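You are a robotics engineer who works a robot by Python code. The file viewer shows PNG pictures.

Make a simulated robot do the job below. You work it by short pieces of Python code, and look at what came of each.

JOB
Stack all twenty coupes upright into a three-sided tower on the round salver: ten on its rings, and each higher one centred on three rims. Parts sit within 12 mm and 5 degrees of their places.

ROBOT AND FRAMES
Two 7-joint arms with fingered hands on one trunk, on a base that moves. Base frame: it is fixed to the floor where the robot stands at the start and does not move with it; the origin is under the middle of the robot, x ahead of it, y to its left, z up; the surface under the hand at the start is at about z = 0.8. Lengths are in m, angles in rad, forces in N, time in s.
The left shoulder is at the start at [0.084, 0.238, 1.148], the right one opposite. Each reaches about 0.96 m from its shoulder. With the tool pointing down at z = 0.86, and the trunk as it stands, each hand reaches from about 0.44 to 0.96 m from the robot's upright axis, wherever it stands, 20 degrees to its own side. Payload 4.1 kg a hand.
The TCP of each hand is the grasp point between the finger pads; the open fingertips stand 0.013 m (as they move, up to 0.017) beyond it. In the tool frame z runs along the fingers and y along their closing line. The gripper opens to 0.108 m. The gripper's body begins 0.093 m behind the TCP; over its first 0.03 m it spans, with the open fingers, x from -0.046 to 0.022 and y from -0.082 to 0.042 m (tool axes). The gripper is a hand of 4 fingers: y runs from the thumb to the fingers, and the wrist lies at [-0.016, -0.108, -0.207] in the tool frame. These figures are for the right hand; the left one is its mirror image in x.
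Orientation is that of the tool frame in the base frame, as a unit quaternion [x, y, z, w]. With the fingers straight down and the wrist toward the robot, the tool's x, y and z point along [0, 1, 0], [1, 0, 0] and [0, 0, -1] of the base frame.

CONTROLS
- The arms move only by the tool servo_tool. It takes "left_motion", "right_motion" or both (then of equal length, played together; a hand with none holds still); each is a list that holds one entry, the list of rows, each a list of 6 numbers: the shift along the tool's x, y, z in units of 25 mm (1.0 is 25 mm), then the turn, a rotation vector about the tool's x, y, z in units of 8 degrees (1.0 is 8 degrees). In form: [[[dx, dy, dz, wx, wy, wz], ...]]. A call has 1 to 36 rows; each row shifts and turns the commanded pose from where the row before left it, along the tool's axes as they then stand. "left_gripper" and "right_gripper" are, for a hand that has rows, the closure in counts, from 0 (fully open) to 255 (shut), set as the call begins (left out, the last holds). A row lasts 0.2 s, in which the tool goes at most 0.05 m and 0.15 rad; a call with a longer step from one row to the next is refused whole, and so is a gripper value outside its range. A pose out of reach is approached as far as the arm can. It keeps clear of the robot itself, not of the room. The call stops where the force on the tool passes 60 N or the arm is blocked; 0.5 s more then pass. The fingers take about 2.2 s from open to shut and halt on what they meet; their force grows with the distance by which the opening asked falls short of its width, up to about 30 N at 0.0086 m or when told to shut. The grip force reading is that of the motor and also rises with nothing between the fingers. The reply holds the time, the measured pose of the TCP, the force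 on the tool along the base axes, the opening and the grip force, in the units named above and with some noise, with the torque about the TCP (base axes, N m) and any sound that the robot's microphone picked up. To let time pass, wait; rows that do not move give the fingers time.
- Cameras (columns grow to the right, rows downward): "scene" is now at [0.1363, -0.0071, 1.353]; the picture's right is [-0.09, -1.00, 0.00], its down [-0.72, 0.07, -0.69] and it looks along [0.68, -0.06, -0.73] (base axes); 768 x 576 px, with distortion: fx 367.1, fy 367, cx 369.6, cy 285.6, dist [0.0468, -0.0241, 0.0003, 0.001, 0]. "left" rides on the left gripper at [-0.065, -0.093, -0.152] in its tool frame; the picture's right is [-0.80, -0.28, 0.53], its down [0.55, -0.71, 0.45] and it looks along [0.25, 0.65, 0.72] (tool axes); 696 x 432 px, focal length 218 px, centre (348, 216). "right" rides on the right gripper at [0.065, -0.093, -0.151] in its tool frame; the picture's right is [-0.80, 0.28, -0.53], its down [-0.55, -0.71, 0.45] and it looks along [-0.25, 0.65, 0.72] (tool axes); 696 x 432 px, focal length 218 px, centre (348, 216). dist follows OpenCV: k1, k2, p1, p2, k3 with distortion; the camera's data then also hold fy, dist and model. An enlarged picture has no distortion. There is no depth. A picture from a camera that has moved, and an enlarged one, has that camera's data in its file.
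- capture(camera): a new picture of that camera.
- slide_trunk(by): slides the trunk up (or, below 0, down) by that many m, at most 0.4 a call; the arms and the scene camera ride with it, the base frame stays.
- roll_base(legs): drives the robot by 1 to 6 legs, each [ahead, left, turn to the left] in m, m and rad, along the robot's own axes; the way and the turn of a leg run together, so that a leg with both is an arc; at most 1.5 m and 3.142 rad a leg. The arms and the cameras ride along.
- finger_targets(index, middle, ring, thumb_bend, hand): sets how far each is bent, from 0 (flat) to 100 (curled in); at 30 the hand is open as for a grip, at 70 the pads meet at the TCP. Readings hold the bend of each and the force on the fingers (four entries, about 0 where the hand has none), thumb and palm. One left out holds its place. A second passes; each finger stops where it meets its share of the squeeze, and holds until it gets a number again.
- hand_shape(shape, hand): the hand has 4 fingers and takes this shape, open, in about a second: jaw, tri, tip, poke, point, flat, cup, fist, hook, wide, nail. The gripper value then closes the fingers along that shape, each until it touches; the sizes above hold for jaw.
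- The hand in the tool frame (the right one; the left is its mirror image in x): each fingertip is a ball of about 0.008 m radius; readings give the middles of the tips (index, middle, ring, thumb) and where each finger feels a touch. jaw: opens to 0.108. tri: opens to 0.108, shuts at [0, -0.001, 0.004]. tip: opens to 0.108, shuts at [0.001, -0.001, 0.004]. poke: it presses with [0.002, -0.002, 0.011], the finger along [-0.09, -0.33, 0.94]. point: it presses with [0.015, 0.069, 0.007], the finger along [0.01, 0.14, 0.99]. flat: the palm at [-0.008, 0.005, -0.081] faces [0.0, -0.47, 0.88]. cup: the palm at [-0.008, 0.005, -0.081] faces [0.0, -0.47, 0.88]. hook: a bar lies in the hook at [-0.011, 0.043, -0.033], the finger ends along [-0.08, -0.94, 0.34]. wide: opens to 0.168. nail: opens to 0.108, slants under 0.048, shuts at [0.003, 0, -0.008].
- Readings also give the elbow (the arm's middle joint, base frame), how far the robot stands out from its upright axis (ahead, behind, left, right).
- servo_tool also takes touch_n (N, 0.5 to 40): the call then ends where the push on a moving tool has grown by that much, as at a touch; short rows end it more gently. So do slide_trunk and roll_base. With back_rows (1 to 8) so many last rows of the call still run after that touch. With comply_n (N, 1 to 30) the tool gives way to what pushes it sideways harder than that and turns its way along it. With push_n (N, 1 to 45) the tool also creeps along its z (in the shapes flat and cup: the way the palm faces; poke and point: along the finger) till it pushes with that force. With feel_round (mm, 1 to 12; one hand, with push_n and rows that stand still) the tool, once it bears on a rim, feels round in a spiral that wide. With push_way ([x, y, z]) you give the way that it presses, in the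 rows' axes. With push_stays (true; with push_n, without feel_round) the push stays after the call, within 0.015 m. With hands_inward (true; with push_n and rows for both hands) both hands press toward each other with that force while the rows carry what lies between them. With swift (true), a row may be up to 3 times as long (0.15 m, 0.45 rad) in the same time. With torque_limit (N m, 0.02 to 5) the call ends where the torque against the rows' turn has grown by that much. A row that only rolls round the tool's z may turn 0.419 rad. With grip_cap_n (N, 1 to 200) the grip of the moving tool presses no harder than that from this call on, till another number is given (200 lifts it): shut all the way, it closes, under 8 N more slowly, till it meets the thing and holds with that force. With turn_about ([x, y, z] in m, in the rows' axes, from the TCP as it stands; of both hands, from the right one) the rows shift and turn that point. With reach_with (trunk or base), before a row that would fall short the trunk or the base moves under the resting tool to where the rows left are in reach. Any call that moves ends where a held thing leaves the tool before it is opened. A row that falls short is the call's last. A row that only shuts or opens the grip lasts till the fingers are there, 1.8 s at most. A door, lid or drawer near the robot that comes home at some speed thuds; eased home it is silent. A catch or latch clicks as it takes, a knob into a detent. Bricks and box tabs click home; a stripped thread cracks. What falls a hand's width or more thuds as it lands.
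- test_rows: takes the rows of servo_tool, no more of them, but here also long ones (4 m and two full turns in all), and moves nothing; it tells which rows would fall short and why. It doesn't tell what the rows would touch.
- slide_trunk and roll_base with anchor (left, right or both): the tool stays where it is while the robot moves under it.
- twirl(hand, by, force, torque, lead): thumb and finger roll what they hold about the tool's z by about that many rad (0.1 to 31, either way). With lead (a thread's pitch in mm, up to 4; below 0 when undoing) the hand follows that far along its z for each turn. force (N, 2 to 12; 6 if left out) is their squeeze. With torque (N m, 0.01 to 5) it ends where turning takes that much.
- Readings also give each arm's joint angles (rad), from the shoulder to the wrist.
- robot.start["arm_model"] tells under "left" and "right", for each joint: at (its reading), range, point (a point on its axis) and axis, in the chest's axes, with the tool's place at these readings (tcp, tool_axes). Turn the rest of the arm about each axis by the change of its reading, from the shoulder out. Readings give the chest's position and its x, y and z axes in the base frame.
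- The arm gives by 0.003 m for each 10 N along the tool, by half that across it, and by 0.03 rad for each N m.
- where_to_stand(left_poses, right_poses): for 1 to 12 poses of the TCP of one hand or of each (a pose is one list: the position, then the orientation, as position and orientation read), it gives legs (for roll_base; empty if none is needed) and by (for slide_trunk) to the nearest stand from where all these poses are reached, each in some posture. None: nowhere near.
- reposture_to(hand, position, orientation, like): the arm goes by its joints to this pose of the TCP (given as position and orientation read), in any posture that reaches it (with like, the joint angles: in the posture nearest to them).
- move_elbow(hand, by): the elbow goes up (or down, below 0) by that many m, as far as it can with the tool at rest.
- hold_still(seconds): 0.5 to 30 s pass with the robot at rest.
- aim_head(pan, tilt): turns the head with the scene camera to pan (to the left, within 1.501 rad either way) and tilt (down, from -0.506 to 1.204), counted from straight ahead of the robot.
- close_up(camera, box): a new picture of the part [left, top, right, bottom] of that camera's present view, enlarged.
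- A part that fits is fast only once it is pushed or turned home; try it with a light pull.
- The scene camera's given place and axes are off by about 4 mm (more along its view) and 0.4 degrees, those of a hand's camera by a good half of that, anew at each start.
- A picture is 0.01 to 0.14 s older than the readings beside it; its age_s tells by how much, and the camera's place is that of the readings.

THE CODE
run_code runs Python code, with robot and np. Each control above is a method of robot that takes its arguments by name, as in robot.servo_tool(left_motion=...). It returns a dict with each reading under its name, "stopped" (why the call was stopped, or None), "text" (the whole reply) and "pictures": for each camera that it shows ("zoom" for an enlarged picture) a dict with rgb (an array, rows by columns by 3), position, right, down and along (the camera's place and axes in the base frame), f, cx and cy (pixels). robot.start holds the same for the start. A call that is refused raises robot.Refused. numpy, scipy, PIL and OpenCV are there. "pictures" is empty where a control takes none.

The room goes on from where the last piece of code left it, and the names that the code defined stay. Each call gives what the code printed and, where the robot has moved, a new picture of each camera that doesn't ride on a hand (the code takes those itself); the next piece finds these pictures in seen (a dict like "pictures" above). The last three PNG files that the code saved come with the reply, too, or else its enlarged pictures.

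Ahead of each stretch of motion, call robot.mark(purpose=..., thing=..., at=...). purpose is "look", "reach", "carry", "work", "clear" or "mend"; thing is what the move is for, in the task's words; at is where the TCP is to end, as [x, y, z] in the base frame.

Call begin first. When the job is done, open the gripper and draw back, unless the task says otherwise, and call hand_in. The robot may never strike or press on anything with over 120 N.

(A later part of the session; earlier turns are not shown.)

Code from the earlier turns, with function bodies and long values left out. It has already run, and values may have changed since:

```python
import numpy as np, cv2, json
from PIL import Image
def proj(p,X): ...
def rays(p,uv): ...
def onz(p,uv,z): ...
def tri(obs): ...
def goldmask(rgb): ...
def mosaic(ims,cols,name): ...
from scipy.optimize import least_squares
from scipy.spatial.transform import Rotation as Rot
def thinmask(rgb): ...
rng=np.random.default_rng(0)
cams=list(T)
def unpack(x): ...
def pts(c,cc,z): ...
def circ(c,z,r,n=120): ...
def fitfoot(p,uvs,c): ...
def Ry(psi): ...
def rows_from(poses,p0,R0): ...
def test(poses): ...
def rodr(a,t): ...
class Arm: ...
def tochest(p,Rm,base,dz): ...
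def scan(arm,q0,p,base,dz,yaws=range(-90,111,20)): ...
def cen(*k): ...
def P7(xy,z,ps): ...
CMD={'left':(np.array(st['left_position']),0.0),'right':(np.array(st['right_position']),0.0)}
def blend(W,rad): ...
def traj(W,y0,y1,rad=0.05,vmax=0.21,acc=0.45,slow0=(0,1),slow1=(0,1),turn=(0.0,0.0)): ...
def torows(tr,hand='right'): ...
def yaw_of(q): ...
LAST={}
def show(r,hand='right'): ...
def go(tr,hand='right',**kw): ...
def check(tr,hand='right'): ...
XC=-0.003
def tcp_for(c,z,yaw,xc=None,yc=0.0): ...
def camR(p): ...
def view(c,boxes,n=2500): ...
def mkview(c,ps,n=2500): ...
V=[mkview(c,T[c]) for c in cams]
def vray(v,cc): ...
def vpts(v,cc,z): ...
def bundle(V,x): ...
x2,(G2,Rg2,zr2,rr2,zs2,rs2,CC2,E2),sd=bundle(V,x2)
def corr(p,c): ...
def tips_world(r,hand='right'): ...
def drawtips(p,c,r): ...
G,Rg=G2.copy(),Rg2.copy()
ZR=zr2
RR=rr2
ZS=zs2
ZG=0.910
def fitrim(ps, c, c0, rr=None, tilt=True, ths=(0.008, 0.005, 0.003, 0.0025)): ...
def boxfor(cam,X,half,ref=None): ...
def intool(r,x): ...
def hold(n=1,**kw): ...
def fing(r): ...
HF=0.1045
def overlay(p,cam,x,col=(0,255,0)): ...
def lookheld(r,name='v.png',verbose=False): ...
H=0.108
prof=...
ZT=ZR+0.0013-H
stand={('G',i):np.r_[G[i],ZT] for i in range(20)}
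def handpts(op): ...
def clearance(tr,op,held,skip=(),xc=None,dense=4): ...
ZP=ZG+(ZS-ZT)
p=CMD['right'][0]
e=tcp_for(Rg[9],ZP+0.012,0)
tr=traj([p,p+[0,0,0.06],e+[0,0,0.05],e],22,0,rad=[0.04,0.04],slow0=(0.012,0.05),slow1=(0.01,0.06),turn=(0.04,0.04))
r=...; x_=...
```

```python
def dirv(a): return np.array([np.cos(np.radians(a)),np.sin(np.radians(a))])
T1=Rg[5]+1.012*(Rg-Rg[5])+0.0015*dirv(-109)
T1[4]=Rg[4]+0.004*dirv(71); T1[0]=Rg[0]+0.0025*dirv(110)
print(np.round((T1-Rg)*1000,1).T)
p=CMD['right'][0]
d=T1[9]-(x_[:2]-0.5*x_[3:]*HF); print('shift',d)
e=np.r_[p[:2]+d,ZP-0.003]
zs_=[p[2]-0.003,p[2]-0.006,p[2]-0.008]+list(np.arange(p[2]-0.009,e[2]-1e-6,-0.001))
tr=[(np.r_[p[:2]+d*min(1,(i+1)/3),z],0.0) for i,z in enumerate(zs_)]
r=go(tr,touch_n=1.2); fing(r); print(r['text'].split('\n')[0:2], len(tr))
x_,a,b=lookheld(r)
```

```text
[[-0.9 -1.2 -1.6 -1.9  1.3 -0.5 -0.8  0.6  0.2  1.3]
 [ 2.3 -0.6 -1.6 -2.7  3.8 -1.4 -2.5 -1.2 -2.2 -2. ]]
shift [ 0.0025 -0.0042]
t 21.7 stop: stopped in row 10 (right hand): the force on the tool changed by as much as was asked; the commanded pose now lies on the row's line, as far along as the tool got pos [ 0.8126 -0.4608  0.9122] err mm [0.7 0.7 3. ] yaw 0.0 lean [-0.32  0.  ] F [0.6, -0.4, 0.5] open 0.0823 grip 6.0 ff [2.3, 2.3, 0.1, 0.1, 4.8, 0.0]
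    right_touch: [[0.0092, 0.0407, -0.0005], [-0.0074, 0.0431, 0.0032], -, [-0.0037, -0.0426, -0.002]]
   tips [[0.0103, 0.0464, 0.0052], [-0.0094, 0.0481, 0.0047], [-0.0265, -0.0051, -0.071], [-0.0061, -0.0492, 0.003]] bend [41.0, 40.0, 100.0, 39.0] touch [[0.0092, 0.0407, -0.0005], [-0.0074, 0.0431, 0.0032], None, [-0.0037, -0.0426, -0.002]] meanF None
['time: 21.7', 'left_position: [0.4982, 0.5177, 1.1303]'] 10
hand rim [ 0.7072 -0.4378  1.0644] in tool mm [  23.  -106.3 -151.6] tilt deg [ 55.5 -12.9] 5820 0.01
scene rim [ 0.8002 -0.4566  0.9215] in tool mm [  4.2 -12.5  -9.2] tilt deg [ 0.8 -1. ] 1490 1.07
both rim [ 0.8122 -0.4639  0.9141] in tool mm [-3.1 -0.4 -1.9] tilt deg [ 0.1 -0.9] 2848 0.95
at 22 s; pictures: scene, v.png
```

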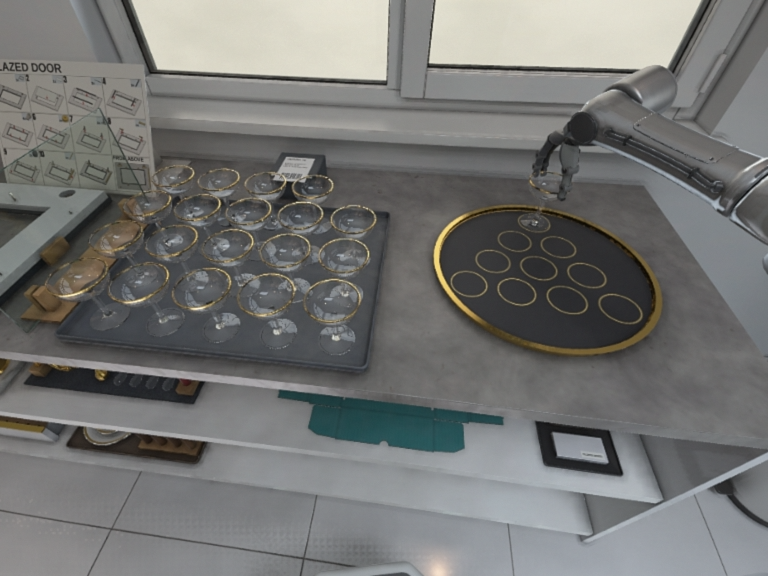

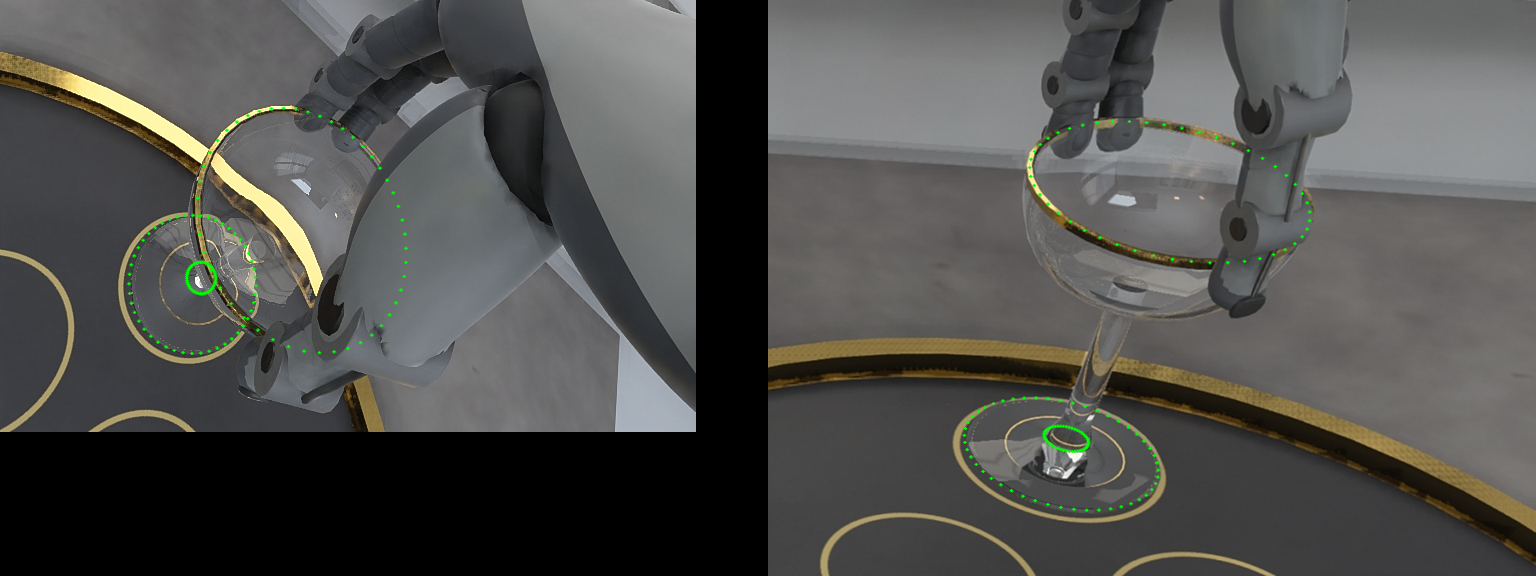

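```python
CMD['right']=(np.r_[CMD['right'][0][:2],0.9122],0.0)
def go(tr,hand='right',**kw):
    rows=torows(tr,hand); assert len(rows)<=36,len(rows)
    prev=CMD[hand]
    r=robot.servo_tool(**{hand+'_motion':[rows]},**kw)
    CMD[hand]=(np.array(tr[-1][0]),tr[-1][1])
    if r['stopped']:
        m=np.array(r[hand+'_position']); P=[prev]+list(tr); best=None
        for i in range(len(P)-1):
            d=P[i+1][0]-P[i][0]; t=np.clip((m-P[i][0])@d/max(1e-12,d@d),0,1); q=P[i][0]+t*d; c=np.linalg.norm(q-m)
            if best is None or c<best[0]: best=(c,q,P[i][1]+t*(P[i+1][1]-P[i][1]))
        CMD[hand]=(best[1],best[2])
    show(r,hand); return r
def show(r,hand='right'):
    LAST['r']=r
    p=np.array(r[hand+'_position']); y,t=yaw_of(r[hand+'_orientation'])
    print('t %.1f'%r['time'],'stop:',(r['stopped'] or '-')[:70],'pos',p,'err',np.round((p-CMD[hand][0])*1000,1),'yaw %.1f'%y,'lean',np.round(t,1),'F',r[hand+'_contact_force'],'open',r[hand+'_opening'],'ff',r[hand+'_finger forces'])
    for l in r['text'].split('\n'):
        if any(w in l for w in ('sound','short','heard','thud','clink','click','microphone')): print('   !!',l)
robot.mark(purpose='clear',thing='coupe on the far ring',at=list(map(float,CMD['right'][0]+[0,0,0.05])))
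r=hold(1,right_gripper=25); fing(r)
x_,a,b=lookheld(r)
stand[('T',9)]=np.r_[x_[:2],ZS]
def reach_tr(g,yaw,up=0.055,ztop=0.965,via=()):
    p,y0=CMD['right']; e=tcp_for(G[g],ZG,yaw)
    W=[p,p+[0,0,up]]+[np.array(v) for v in via]+[np.r_[e[:2],ztop],e]
    return traj(W,y0,yaw,rad=[up-0.018]+[0.1]*len(via)+[ztop-ZG-0.022],slow0=(0.012,0.07),slow1=(0.02,0.06),turn=(0.03,0.035))
tr=reach_tr(10,22); print(len(tr),check(tr),clearance(tr,0.105,False)[0])
```

```text
t 23.0 stop: - pos [ 0.8126 -0.4608  0.9121] err [ 0.7  0.7 -0.1] yaw 0.0 lean [-0.3  0. ] F [0.8, 0.5, -1.2] open 0.0979 ff [0.0, 0.0, 0.1, 0.0, 0.0, 0.0]
   tips [[0.0087, 0.0563, 0.0051], [-0.0099, 0.0565, 0.0041], [-0.0269, -0.0085, -0.0601], [-0.0065, -0.0559, 0.0029]] bend [34.0, 34.0, 96.0, 34.0] touch None meanF [-0.16, 0.14, 0.07]
hand rim [ 0.7606 -0.3962  1.0517] in tool mm [  64.6  -52.8 -139.3] tilt deg [14.8  0. ] 5772 0.0
scene rim [ 0.7746 -0.4412  0.9373] in tool mm [ 19.6 -38.2 -25. ] tilt deg [ 1.9 -1.1] 1724 1.11
both rim [ 0.8122 -0.4639  0.9141] in tool mm [-3.1 -0.4 -2. ] tilt deg [ 0.4 -0.7] 3177 1.01
18 every row is in reach hand 6.9 mm (('G', 10), 17, 5)
at 23 s; pictures: scene, v.png
```

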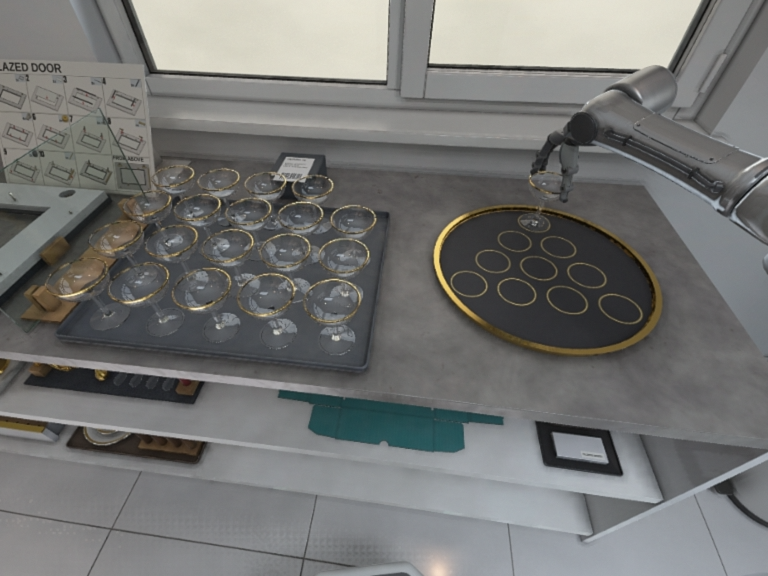

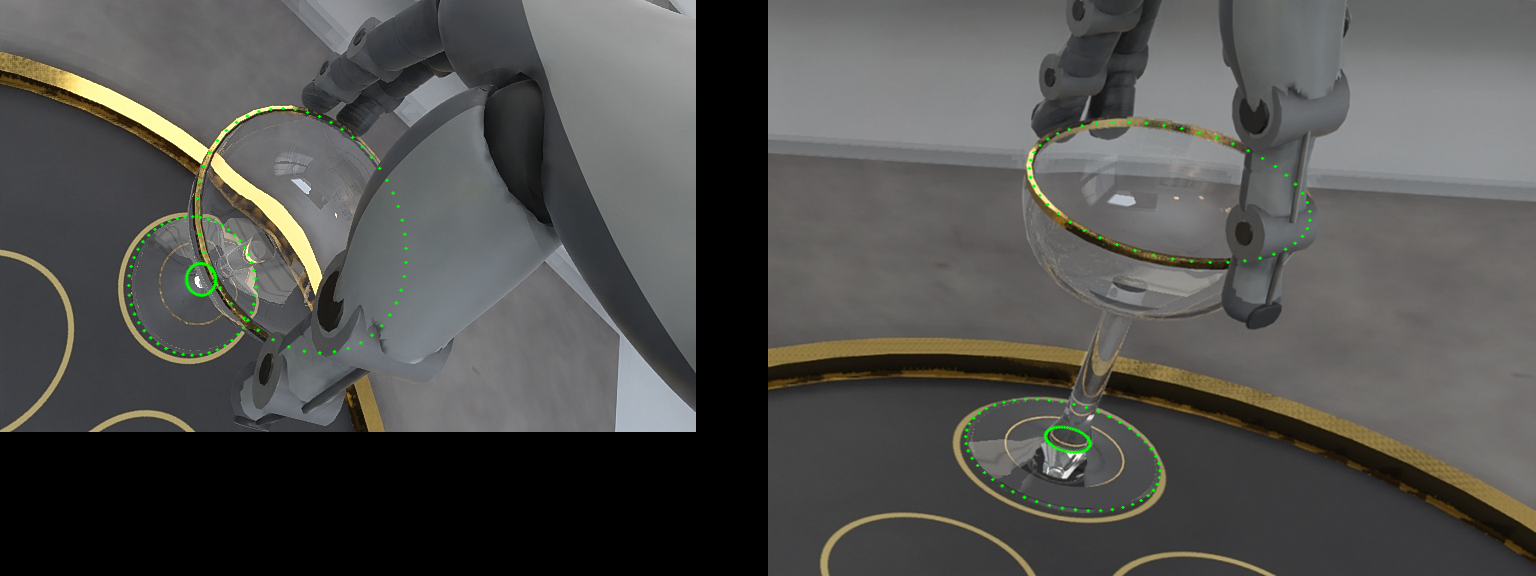

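```python
v=view('right',([0,216,260,432],[0,60,260,260])); v['skip']=[15]; V.append(v)
mosaic([p['rgb'] for p in v['ps']],2,'v.png')
x2,(G2,Rg2,zr2,rr2,zs2,rs2,CC2,E2),sd=bundle(V,x2)
print(np.round((G2-G)*1000,1).T,np.round((Rg2-Rg)*1000,1).T,zr2,rr2,zs2,rs2,sd,CC2,E2,sep='\n')
```

```text
[[ 0.2  0.2  0.2  0.2  0.2  0.3  0.3  0.3  0.3  0.3  0.5  0.5  0.4  0.4  0.4  0.7  0.6  0.6  0.6  0.5]
 [-0.4 -0.2 -0.1  0.1  0.2 -0.4 -0.2 -0.1  0.1  0.2 -0.4 -0.2 -0.1  0.   0.1 -0.4 -0.2 -0.1  0.1  0.2]]
[[ 0.9  0.9  0.8  0.8  1.2  1.2  1.   1.4  1.3  1.7]
 [-1.1 -1.3 -1.6 -1.9 -1.3 -1.6 -1.8 -1.5 -1.9 -1.6]]
0.9132663473574558
0.04326136137527848
0.8079429148032645
0.03491854923758005
0.912410646999598
[[-0.0003  0.0029  0.0035  0.0029  0.0005  0.005 ]
 [-0.002  -0.0007 -0.0024  0.0014  0.0054  0.0021]
 [-0.001   0.0015  0.0003  0.0037 -0.0003  0.0006]]
[[-0.     -0.      0.      0.     -0.      0.    ]
 [-0.0004 -0.0001  0.0002  0.0004 -0.0007 -0.0002]
 [ 0.0002  0.0004 -0.0001 -0.0004  0.0001 -0.0006]
 [ 0.      0.     -0.      0.      0.      0.    ]
 [-0.0001 -0.0003 -0.0001  0.0006 -0.0003  0.0005]
 [ 0.0004  0.0001 -0.0002 -0.0004  0.001   0.0004]
 [ 0.      0.      0.0003  0.      0.0003  0.0001]
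 [ 0.      0.      0.      0.      0.      0.    ]
 [-0.0001  0.     -0.0001 -0.0001 -0.0001  0.0001]]
at 23 s; pictures: v.png
```

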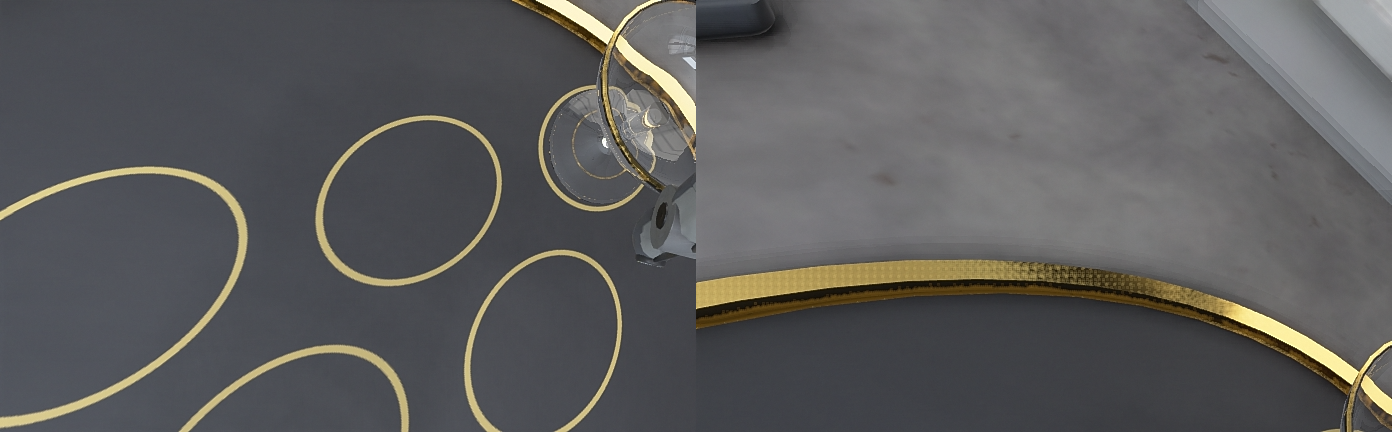

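```python
G,Rg=G2.copy(),Rg2.copy(); ZR=zr2; RR=rr2; ZS=zs2; CAL={c:CC2[i].copy() for i,c in enumerate(cams)}
ZT=0.806; ZP=0.912
for k in stand:
    if k[0]=='G': stand[k]=np.r_[G[k[1]],ZT]
T1=Rg[5]+1.010*(Rg-Rg[5])+0.001*dirv(-109)
T1[4]=Rg[4]+0.004*dirv(71); T1[0]=Rg[0]+0.0025*dirv(110)
def fitrim(ps,c0,tilt=0.05,zsig=0.0015,ths=(0.005,0.0035,0.0025,0.002),nmax=4000):
    O=[];Dd=[];DR=[];DD=[];Wt=[]
    for p,cam in ps:
        q=corr(p,cam); v,u=np.nonzero(thinmask(p['rgb'])); k=rng.choice(len(u),min(len(u),nmax),replace=False)
        if len(k)==0: continue
        d=rays(q,np.stack([u[k],v[k]],1)); Dd.append(d); O.append(np.tile(q['position'],(len(d),1)))
        dep=(c0-q['position'])@q['along']
        DR.append(np.tile(q['right']*1e-4/dep,(len(d),1))); DD.append(np.tile(q['down']*1e-4/dep,(len(d),1)))
    O=np.vstack(O);Dd=np.vstack(Dd);DR=np.vstack(DR);DD=np.vstack(DD)
    def e(x,k):
        n=np.array([x[3],x[4],1.0])
        def f(d):
            t=((x[:3]-O[k])@n)/(d@n); return np.linalg.norm(O[k]+d*t[:,None]-x[:3],axis=1)-RR
        f0=f(Dd[k]); g=np.hypot(f(Dd[k]+DR[k])-f0,f(Dd[k]+DD[k])-f0)/1e-4
        return f0/np.maximum(g,0.5)
    x=np.r_[c0,0,0]; al=np.arange(len(O))
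    for th in ths:
        k=al[np.abs(e(x,al))<th]
        if len(k)<40: return x,0,9.0
        w=np.sqrt(60/len(k))
        def rs(x):
            z=e(x,k)/0.001; return np.r_[np.sign(z)*np.sqrt(2*(np.sqrt(1+z*z)-1))*w,x[3:]/tilt,(x[2]-c0[2])/zsig]
        x=least_squares(rs,x,x_scale=[0.001]*3+[0.02]*2).x
    return x,len(k),float(np.std(e(x,k))*1000)
def lookheld(r,name='v.png',xc=None):
    M=Rot.from_quat(r['right_orientation']).as_matrix(); c0=np.array(r['right_position'])+M@np.array([XC if xc is None else xc,0,-(ZR-ZG)])
    a=robot.close_up(camera='right',box=[200,150,480,380])['pictures']['zoom']
    X=np.vstack([circ(c0,c0[2]+0.02,0.06),circ(c0,c0[2]-0.11,0.05)]); ps=[(a,'right')]; b=None
    bx=boxfor('scene',X,4)
    if bx[2]-bx[0]>30 and bx[3]-bx[1]>30:
        b=robot.close_up(camera='scene',box=bx)['pictures']['zoom']; ps.append((b,'scene'))
    xh,nh,sh=fitrim(ps[:1],c0)
    x,n,s=fitrim(ps,c0)
    print('   rim',x[:3],'tool',np.round(intool(r,x)*1000,1),'tilt',np.round(np.degrees(x[3:]),1),n,round(s,2),'| hand only: tool',np.round(intool(r,xh)*1000,1),'tilt',np.round(np.degrees(xh[3:]),1),nh)
    if name: mosaic([overlay(p,c,x) for p,c in ps],2,name)
    return x,n
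def fl(v): return [float(round(a,4)) for a in v]
class Halt(Exception): pass
def pick(g,yaw,via=(),up=0.055,ztop=0.965,xc=None,grip0=0,minclear=0.003,dry=False):
    p,y0=CMD['right']; e=tcp_for(G[g],ZG,yaw,xc)
    W=[p,p+[0,0,up]]+[np.array(v) for v in via]+[np.r_[e[:2],ztop],e]
    tr=traj(W,y0,yaw,rad=[up-0.02]+[0.12]*len(via)+[ztop-ZG-0.025],slow0=(0.012,0.07),slow1=(0.02,0.06),turn=(0.03,0.04))
    c=check(tr); cl=clearance(tr,0.105,False); print('PICK',g,len(tr),c,cl[0])
    if dry: return tr
    if not c.startswith('every') or cl[1]<minclear: raise Halt('reach path')
    robot.mark(purpose='reach',thing='next coupe on the tray',at=fl(e))
    r=go(tr,right_gripper=grip0)
    if r['stopped']: raise Halt('stopped')
    x,n=lookheld(r,'p0.png',xc); off=intool(r,x)[:2]-[XC if xc is None else xc,0]
    if n<300 or np.abs(off).max()>0.0035: raise Halt('off centre %s'%off)
    return shut(g,xc)
def shut(g,xc=None):
    r=hold(3,right_gripper=255,grip_cap_n=6)
    f=r['right_finger forces']
    if f[4]<3 or min(f[0],f[1])<0.8:
        r=robot.hold_still(seconds=0.5); show(r); f=r['right_finger forces']
    if f[4]<3 or not 0.078<r['right_opening']<0.088: raise Halt('grip')
    stand.pop(('G',g),None); return r
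def carry(tgt,z,yaw,free,what,via=(),up=0.06,app=0.03,apph=0.05,xc=None,dry=False,back=0.003,minclear=0.003):
    p,y0=CMD['right']; fv=np.r_[dirv(free),0]
    e=tcp_for(tgt,z+0.008,yaw,xc)+back*fv
    W=[p,p+[0,0,up]]+[np.array(v) for v in via]+[e+app*fv+[0,0,apph],e]
    tr=traj(W,y0,yaw,rad=[up-0.02]+[0.12]*len(via)+[np.hypot(app,apph)-0.02],vmax=0.2,slow0=(0.01,0.05),slow1=(0.015,0.05),turn=(0.04,0.04))
    c=check(tr); cl=clearance(tr,0.084,True,xc=xc); print('CARRY',len(tr),c,cl[0])
    if dry: return tr
    if not c.startswith('every') or min(cl[1:])<minclear: raise Halt('carry path')
    robot.mark(purpose='carry',thing=what,at=fl(tcp_for(tgt,z,yaw,xc)))
    r=go(tr)
    if r['stopped'] or r['right_finger forces'][4]<3: raise Halt('carry')
    x,n=lookheld(r,'p1.png',xc); LAST['x']=x
    if n<300 or np.degrees(np.hypot(*x[3:]))>2.5 or np.abs(intool(r,x)[:2]-[XC if xc is None else xc,0]).max()>0.0035: raise Halt('held pose')
    return r
def setdown(key,tgt,z,release=25,xc=None):
    p,y=CMD['right']; x=LAST['x']; d=tgt-(x[:2]-0.3*x[3:]*HF); print('   shift',np.round(d*1000,1))
    if np.linalg.norm(d)>0.009: raise Halt('large shift')
    zz=[p[2]-0.002,p[2]-0.004,p[2]-0.0055]+list(np.arange(p[2]-0.0067,z-0.0045,-0.001))
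    tr=[(np.r_[p[:2]+d*min(1,(i+1)/3),q],y) for i,q in enumerate(zz)]
    r=go(tr,touch_n=1.2); zt_=r['right_position'][2]
    if not r['stopped'] or abs(zt_-z)>0.0028: raise Halt('touch height %.4f'%zt_)
    return letgo(key,z,release,xc)
def letgo(key,z,release=25,xc=None):
    robot.mark(purpose='clear',thing='coupe just set down',at=fl(CMD['right'][0]+[0,0,0.05]))
    r=hold(1,right_gripper=release)
    x,n=lookheld(r,'p2.png',xc); stand[key]=np.r_[x[:2],z-(ZG-ZT)]; return x
r=robot.capture(camera='right'); x,n=lookheld(LAST['r'],None); stand[('T',9)]=np.r_[x[:2],ZS]; print(x[:2]-Rg[9])
pick(10,22)
carry(T1[8],ZP,-42,191,'coupe to its ring',via=[(0.665,-0.30,0.975)])
```

```text
rim [ 0.8121 -0.4643  0.9144] tool [-3.5 -0.5 -2.3] tilt [ 0.8 -0.4] 1599 0.75 | hand only: tool [-3.2 -0.8 -3.5] tilt [-0.3 -1. ] 420
[ 0.001  -0.0024]
PICK 10 18 every row is in reach hand 7.6 mm (('T', 9), 0, 0)
t 27.1 stop: - pos [ 0.7265 -0.0255  0.9131] err [1.3 2.  3.1] yaw 22.2 lean [1.1 0.5] F [-0.6, 1.4, 9.9] open 0.1042 ff [10.0, 0.0, 0.0, 0.1, 0.0, 0.1]
   rim [0.72   0.0408 0.9162] tool [63.9 19.1 -2.6] tilt [ 0.1 -2.6] 331 0.98 | hand only: tool [-16.7  47.3  -2.1] tilt [1.5 3.1] 334
Traceback (most recent call last):
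  File "code22", line 93, in <module>
    pick(10,22)
    ~~~~^^^^^^^
  File "code22", line 57, in pick
    if n<300 or np.abs(off).max()>0.0035: raise Halt('off centre %s'%off)
                                          ^^^^^^^^^^^^^^^^^^^^^^^^^^^^^^^
Halt: off centre [0.0669 0.0191]
at 27 s; pictures: scene, p0.png
```

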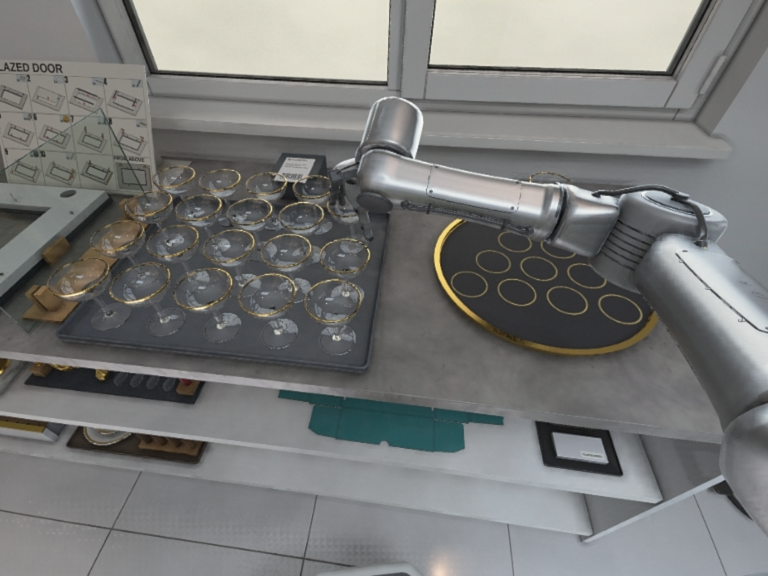

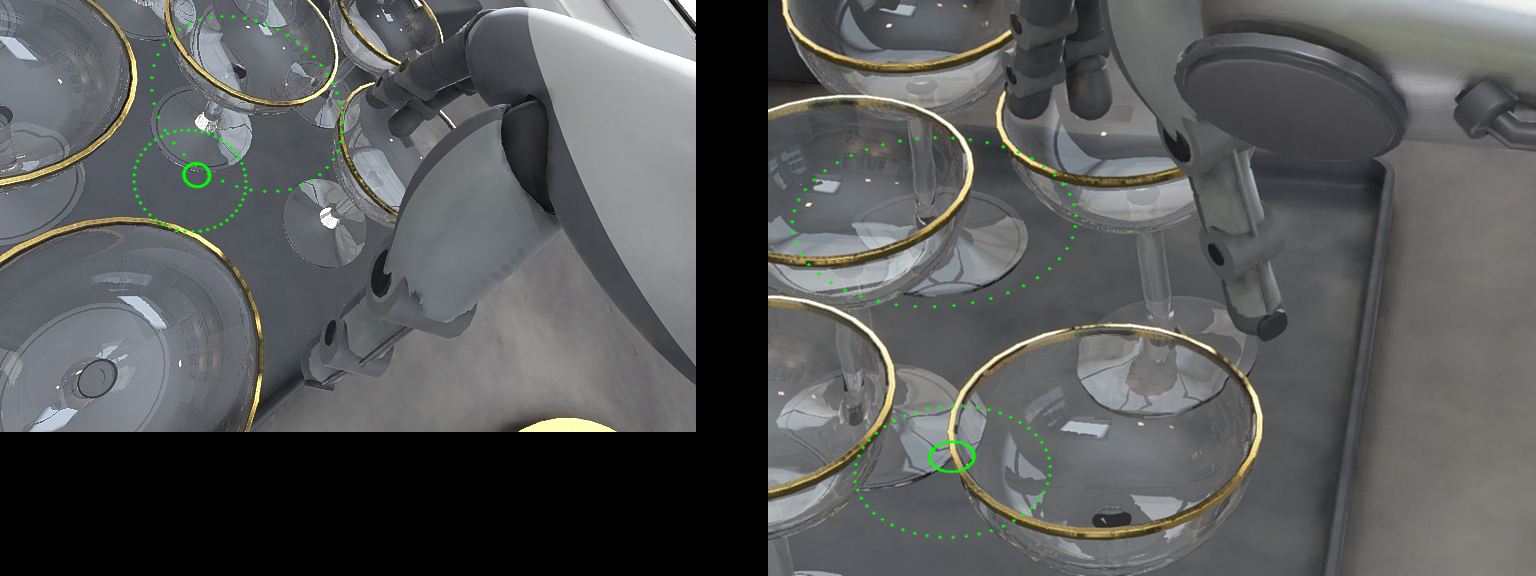

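```python
r=LAST['r']; print(r['text'])
a=robot.close_up(camera='right',box=[280,150,450,300])['pictures']['zoom']
b=robot.close_up(camera='scene',box=[290,160,410,290])['pictures']['zoom']
c=robot.capture(camera='left')['pictures']['left']
Image.fromarray(cv2.resize(a['rgb'],None,fx=2,fy=2,interpolation=cv2.INTER_CUBIC)).save('a.png')
Image.fromarray(cv2.resize(b['rgb'],None,fx=2,fy=2,interpolation=cv2.INTER_CUBIC)).save('b.png')
Image.fromarray(cv2.resize(c['rgb'],None,fx=2,fy=2,interpolation=cv2.INTER_CUBIC)).save('c.png')
pp=np.array([0.8119,-0.4615,0.9122]); e=tcp_for(G[10],ZG,22)
tr=traj([pp,pp+[0,0,0.055],np.r_[e[:2],0.965],e],0,22,rad=[0.035,0.03],slow0=(0.012,0.07),slow1=(0.02,0.06),turn=(0.03,0.04))
for p,y in tr: print(np.round((p-e)*1000,1),round(y,1))
```

```text
time: 27.1
left_position: [0.497, 0.5208, 1.1304]
left_orientation: [0.537, 0.843, -0.001, 0.0]
left_contact_force: [0.5, 0.6, 0.9]
left_wrist_torque: [0.02, 0.0, -0.01]
left_opening: 0.1078
left_gripper_force: 0.1
left_shape: jaw
left_bend: [30.0, 30.0, 30.0, 30.0]
left_finger forces: [0.1, 0.1, 0.0, 0.0, 0.0, 0.1]
left_fingertips: [[-0.008, 0.0599, 0.0035], [0.0103, 0.0619, 0.0044], [0.028, 0.0623, -0.0002], [0.0076, -0.06, 0.0019]]
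left_joint angles: [0.155, 1.634, 0.346, 2.182, 1.337, -1.627, 1.038]
left_elbow: [0.1149, 0.6188, 1.1792]
right_position: [0.7265, -0.0255, 0.9131]
right_orientation: [0.558, 0.83, 0.009, 0.005]
right_contact_force: [-0.6, 1.4, 9.9]
right_wrist_torque: [0.41, -0.63, 0.06]
right_opening: 0.1042
right_gripper_force: 0.0
right_shape: tri
right_bend: [26.0, 30.0, 95.0, 33.0]
right_finger forces: [10.0, 0.0, 0.0, 0.1, 0.0, 0.1]
right_fingertips: [[0.0099, 0.0685, 0.0007], [-0.0093, 0.0618, 0.0041], [-0.0276, -0.0076, -0.0603], [-0.0071, -0.0608, 0.0024]]
right_touch: [[0.0123, 0.0746, 0.0046], -, -, -]
right_joint angles: [1.187, 0.634, -1.084, 1.716, 0.815, -1.239, 0.929]
right_elbow: [0.4421, -0.367, 1.0619]
right joints allow a turn about the tool's z of: [2.269, -1.745]
trunk travel left (down, up): [-0.646, 0.294]
robot x, y, heading: [0.0028, -0.0005, 0.001]
stands out: [0.808, 0.289, 0.694, 0.435]
chest position: [0.0031, 0.0037, 1.1393]
chest axes: [[1.0, 0.0002, -0.0026], [-0.0002, 1.0, -0.0017], [0.0026, 0.0017, 1.0]]
head pan, tilt: [-0.093, 0.81]
[  86.7 -434.    10.8] 0.0
[  86.7 -433.6   29.6] 0.0
[  84.3 -421.9   51.4] 0.6
[  78.5 -392.6   57. ] 1.7
[  70.5 -353.    56.8] 3.5
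[  62.6 -313.3   56.6] 5.5
[  54.7 -273.6   56.4] 7.8
[  46.8 -233.9   56.2] 10.2
[  38.8 -194.2   56. ] 12.6
[  30.9 -154.5   55.8] 15.0
[  23.  -114.9   55.6] 17.2
[ 15.  -75.2  55.4] 19.2
[  7.6 -38.2  55.2] 20.7
[  2.3 -11.4  50.8] 21.6
[ 0.1 -0.5 32.2] 22.0
[ 0.   0.  17.3] 22.0
[0.  0.  5.8] 22.0
[0. 0. 0.] 22.0
at 27 s; pictures: a.png, b.png, c.png
```

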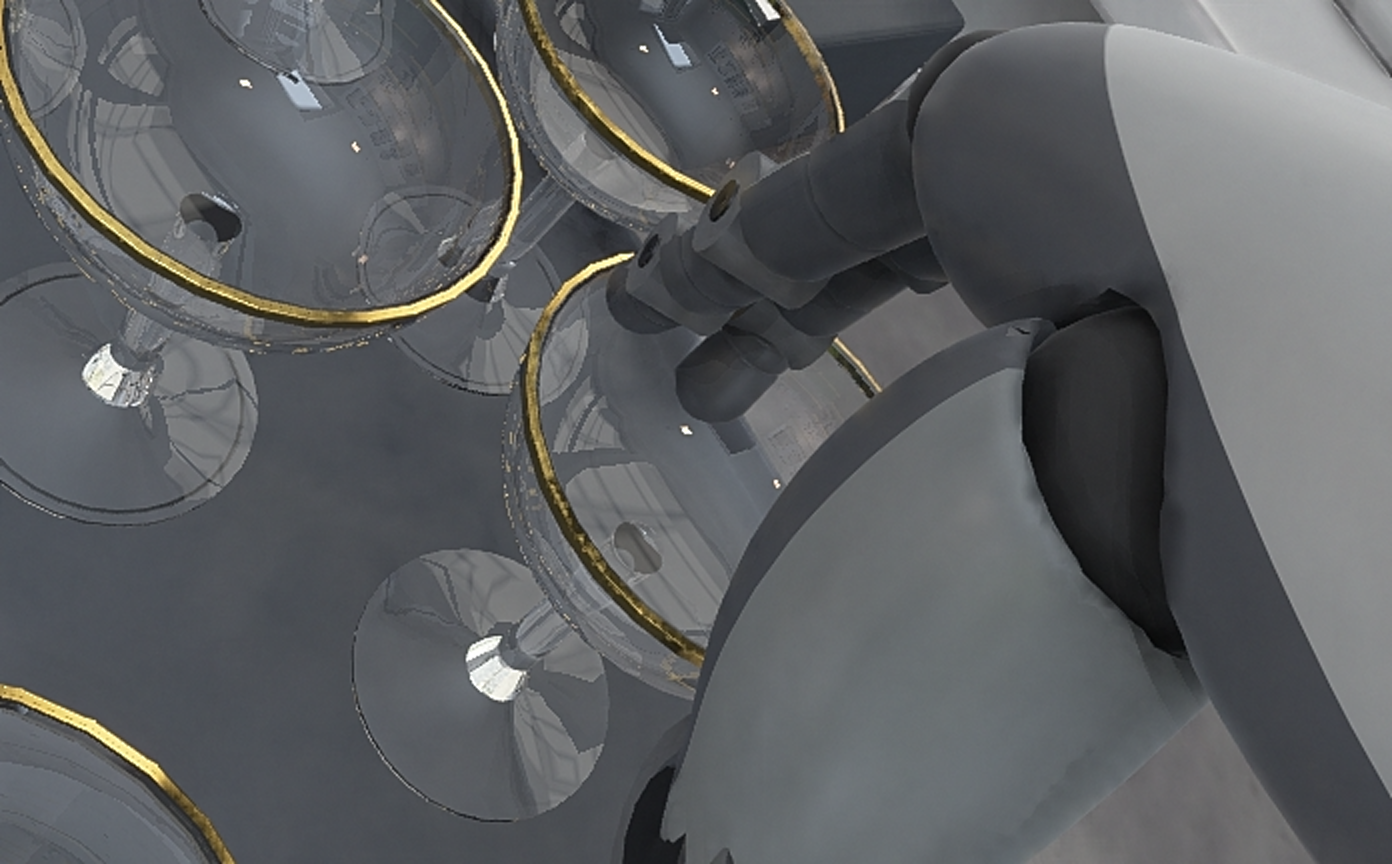

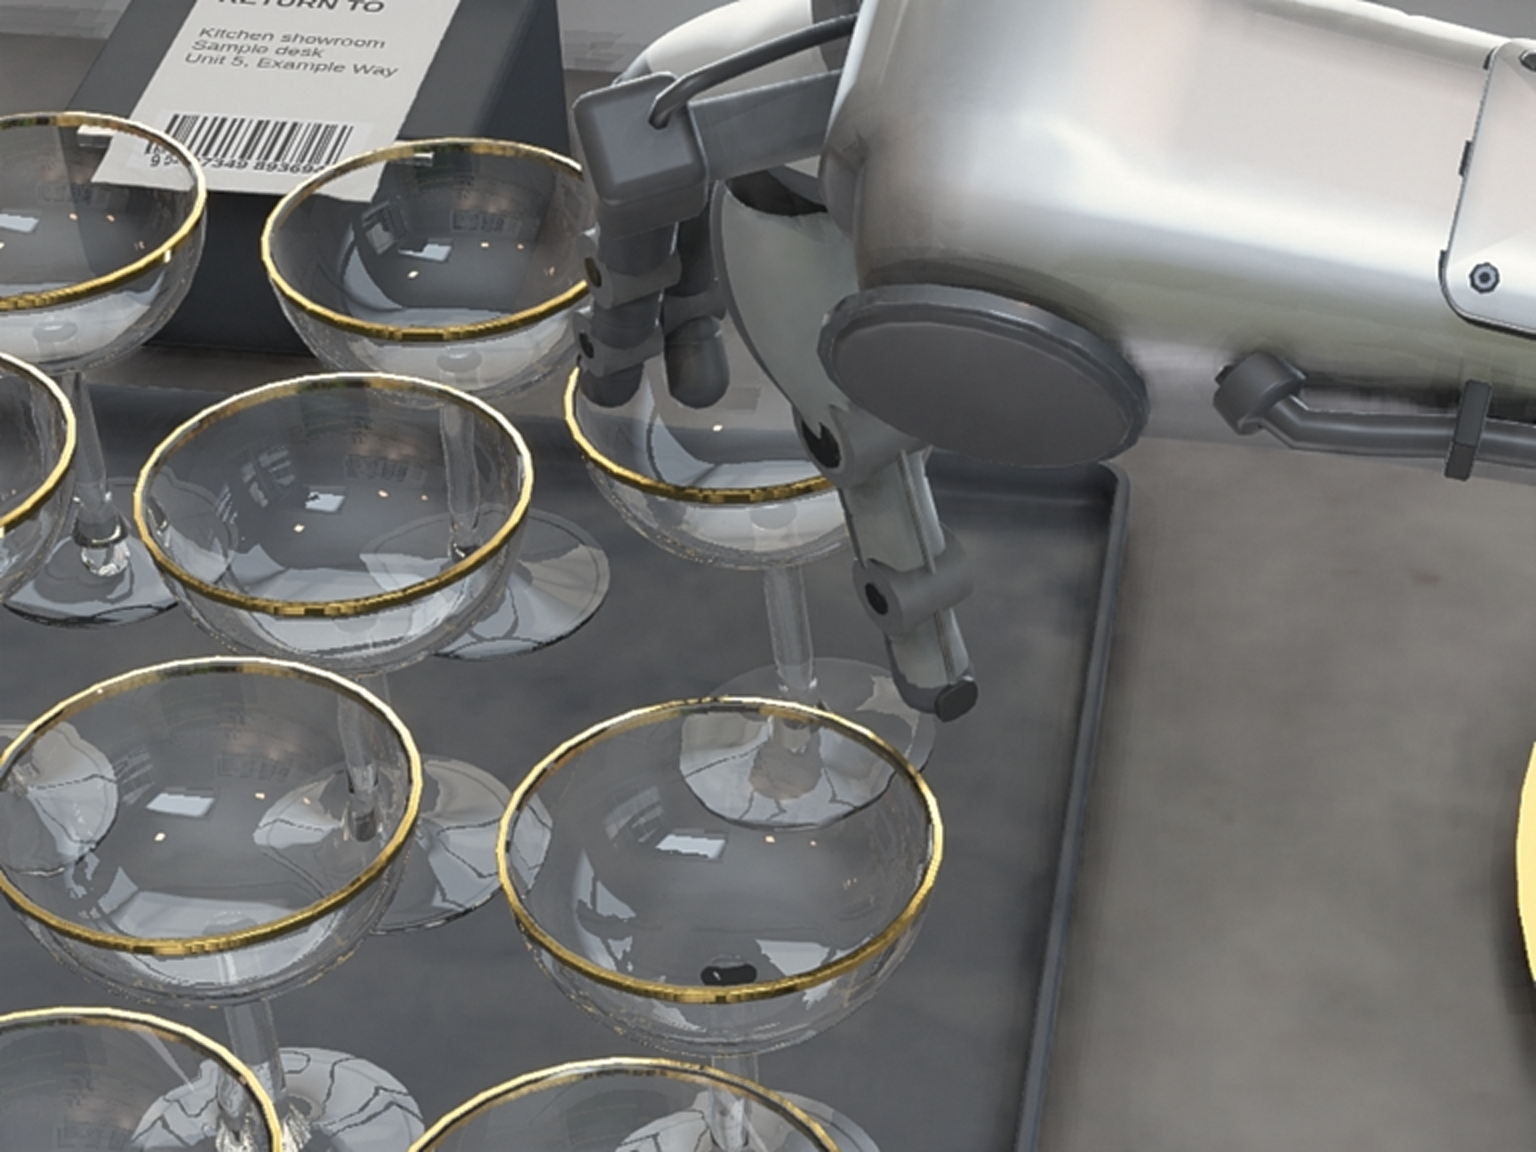

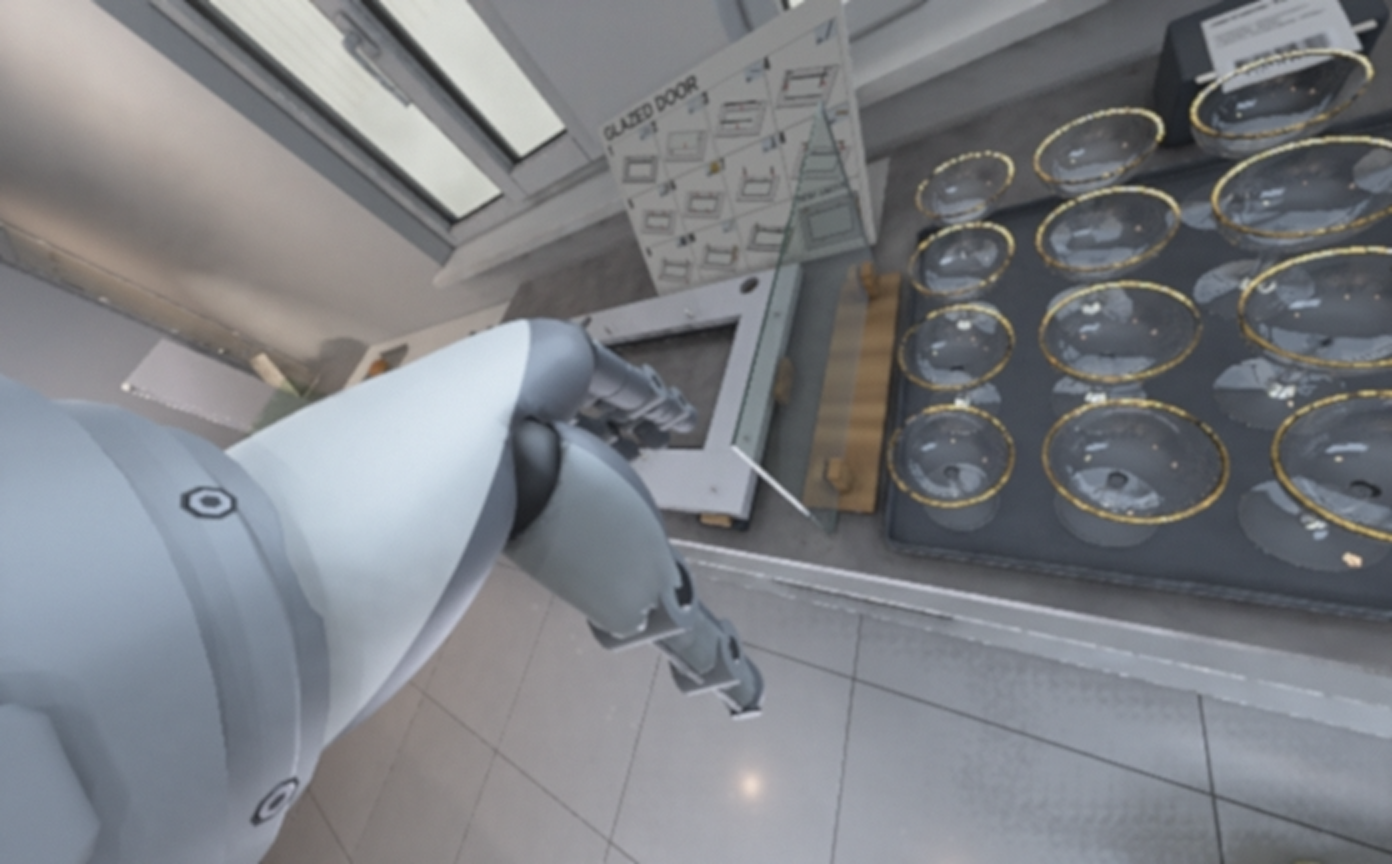

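```python
A_=corr(a,'right'); B_=corr(b,'scene')
print('stem base',tri([(A_,(497/2,668/2)),(B_,(797/2,725/2))]))
print('bowl bottom',tri([(A_,(638/2,548/2)),(B_,(778/2,515/2))]))
def fitpts(obs,x0,rad):
    def rs(x):
        n=np.array([x[3],x[4],1.0]); n/=np.linalg.norm(n); e1=np.cross([0,1,0],n); e1/=np.linalg.norm(e1); e2=np.cross(n,e1); t=np.linspace(0,2*np.pi,1500)
        C=x[:3]+rad*(np.outer(np.cos(t),e1)+np.outer(np.sin(t),e2)); out=[]
        for q,uv in obs:
            U=proj(q,C); out+=list(np.linalg.norm(np.array(uv)[:,None]/2-U[None],axis=2).min(1))
        return np.array(out)
    s=least_squares(rs,x0,x_scale=[0.001]*3+[0.02]*2,diff_step=None); return s.x,np.round(s.fun,1)
ra=[(620,260),(570,285),(535,335),(530,420),(560,505),(620,595),(695,660),(838,345),(872,388)]
rb=[(575,372),(568,408),(585,448),(640,483),(710,495),(780,493),(825,484)]
for x0 in ([0.77,-0.02,0.913,0,0],[0.77,-0.01,0.92,0.3,0.1]):
    xr,f=fitpts([(A_,ra),(B_,rb)],np.array(x0),RR); print('rim',xr[:3],np.degrees(np.arctan(xr[3:])),f)
fa=[(352,660),(372,585),(450,549),(520,562),(608,720),(585,790),(510,822),(420,785),(370,730)]
fb=[(800,657),(870,665),(935,735),(730,680)]
xf,f=fitpts([(A_,fa),(B_,fb)],np.array([0.76,-0.02,0.81,0,0]),0.033); print('foot',xf[:3],np.degrees(np.arctan(xf[3:])),f)
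print(G[10],G[11],G[16]); print(tips_world(LAST['r']))
mosaic([overlay(a,'right',xr),overlay(b,'scene',xr)],2,'v.png')
for g in (11,16,5,6):
    x_,n,s=fitrim([(robot.close_up(camera='scene',box=[250,160,400,290])['pictures']['zoom'],'scene')],np.r_[G[g],ZR],tilt=1e-4,zsig=1e-5); print(g,np.round((x_[:2]-G[g])*1000,1),n)
```

```text
stem base (array([ 0.7757, -0.0301,  0.8154]), [array([-1.8, -1.4]), array([ 2. , -0.6])])
bowl bottom (array([ 0.7753, -0.0264,  0.8799]), [array([0.6, 0.4]), array([-0.6,  0.2])])
rim [ 0.7774 -0.0232  0.9149] [0.6957 3.2005] [1.4 1.1 0.4 0.1 1.2 0.3 1.3 0.5 0.3 1.5 1.  1.1 0.7 0.6 0.4 0.1]
rim [ 0.7773 -0.0232  0.9149] [0.7161 3.2755] [1.4 1.1 0.3 0.  1.3 0.3 1.3 0.6 0.3 1.6 1.  1.  0.7 0.6 0.4 0.1]
foot [ 0.7723 -0.0309  0.8157] [5.1554 4.1385] [0.4 1.3 0.6 1.8 0.2 1.5 0.3 1.4 0.7 0.8 1.2 0.6 0.8]
[ 0.7263 -0.0302] [0.7497 0.0732] [0.8533 0.0499]
[[ 0.7862  0.0095  0.9138]
 [ 0.7873 -0.0108  0.9103]
 [ 0.7288 -0.0545  0.9732]
 [ 0.6729 -0.055   0.9094]]
11 [-0.4  0.3] 465
16 [ 0.  -0.1] 357
5 [-0.3 -0.1] 737
6 [-0.1  0.1] 649
at 27 s; pictures: v.png
```

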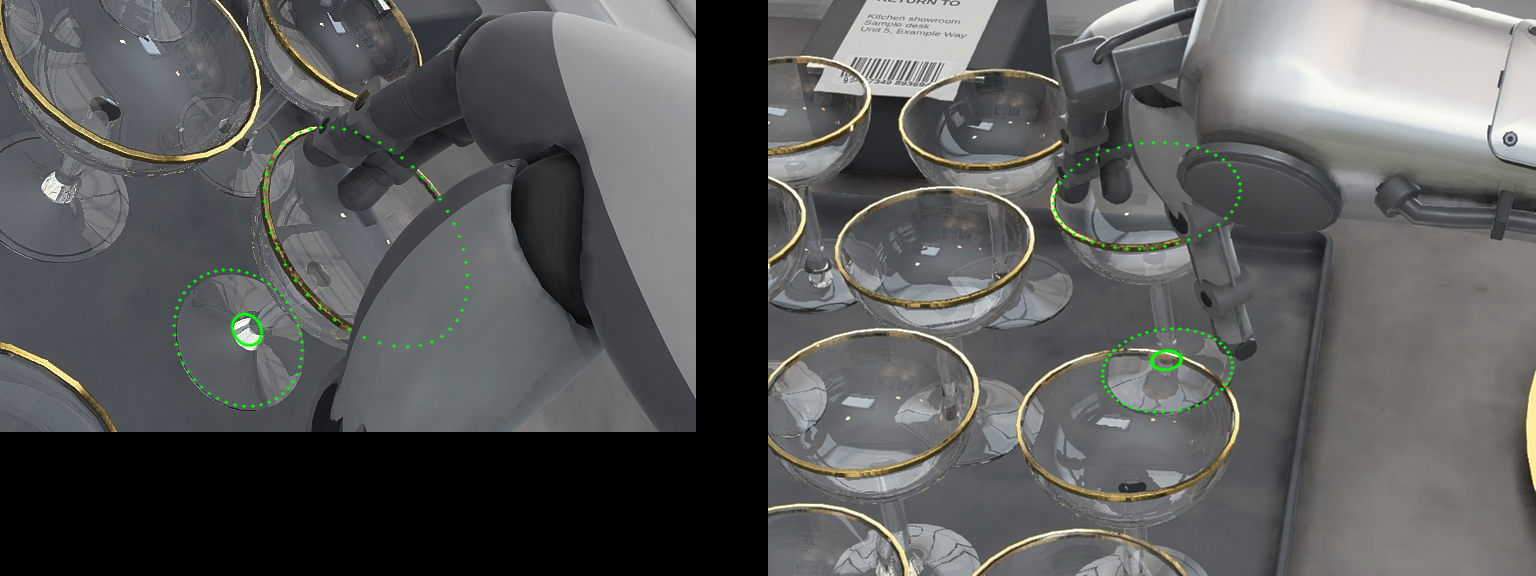

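```python
p,y=CMD['right']
robot.mark(purpose='mend',thing='lift the finger off the shifted coupe',at=fl(p+[0,0,0.04]))
r=go(traj([p,p+[0,0,0.04]],y,y,vmax=0.06,slow0=(0.012,0.02))); fing(r)
def lookrim(c0,name='p0.png',wide=False,**kw):
    ps=[]
    for cam in ('right','scene'):
        X=np.vstack([circ(c0,c0[2],0.075 if wide else 0.06),circ(c0,c0[2]-0.11,0.04)])
        bx=boxfor(cam,X,4)
        if bx[2]-bx[0]>30 and bx[3]-bx[1]>30: ps.append((robot.close_up(camera=cam,box=bx)['pictures']['zoom'],cam))
    x,n,s=fitrim(ps,c0,**kw)
    if name: mosaic([overlay(p,c,x) for p,c in ps],2,name)
    return x,n,s
x,n,s=lookrim(np.array([0.775,-0.029,ZR]),wide=True,ths=(0.008,0.005,0.003,0.002)); print(x[:3],np.degrees(x[3:]),n,s)
```

```text
t 29.6 stop: - pos [ 0.7249 -0.0277  0.9491] err [-0.3 -0.2 -0.9] yaw 21.9 lean [-0.1 -0.1] F [0.0, -0.6, 1.7] open 0.1042 ff [0.0, 0.1, 0.0, 0.1, 0.0, 0.0]
   tips [[0.0095, 0.0578, 0.0049], [-0.0093, 0.0618, 0.0041], [-0.0276, -0.0076, -0.0603], [-0.0071, -0.0608, 0.0024]] bend [31.0, 30.0, 95.0, 33.0] touch None meanF None
[ 0.7786 -0.0296  0.9118] [ 0.5254 -1.1284] 1935 0.5843571680753287
at 30 s; pictures: scene, p0.png
```

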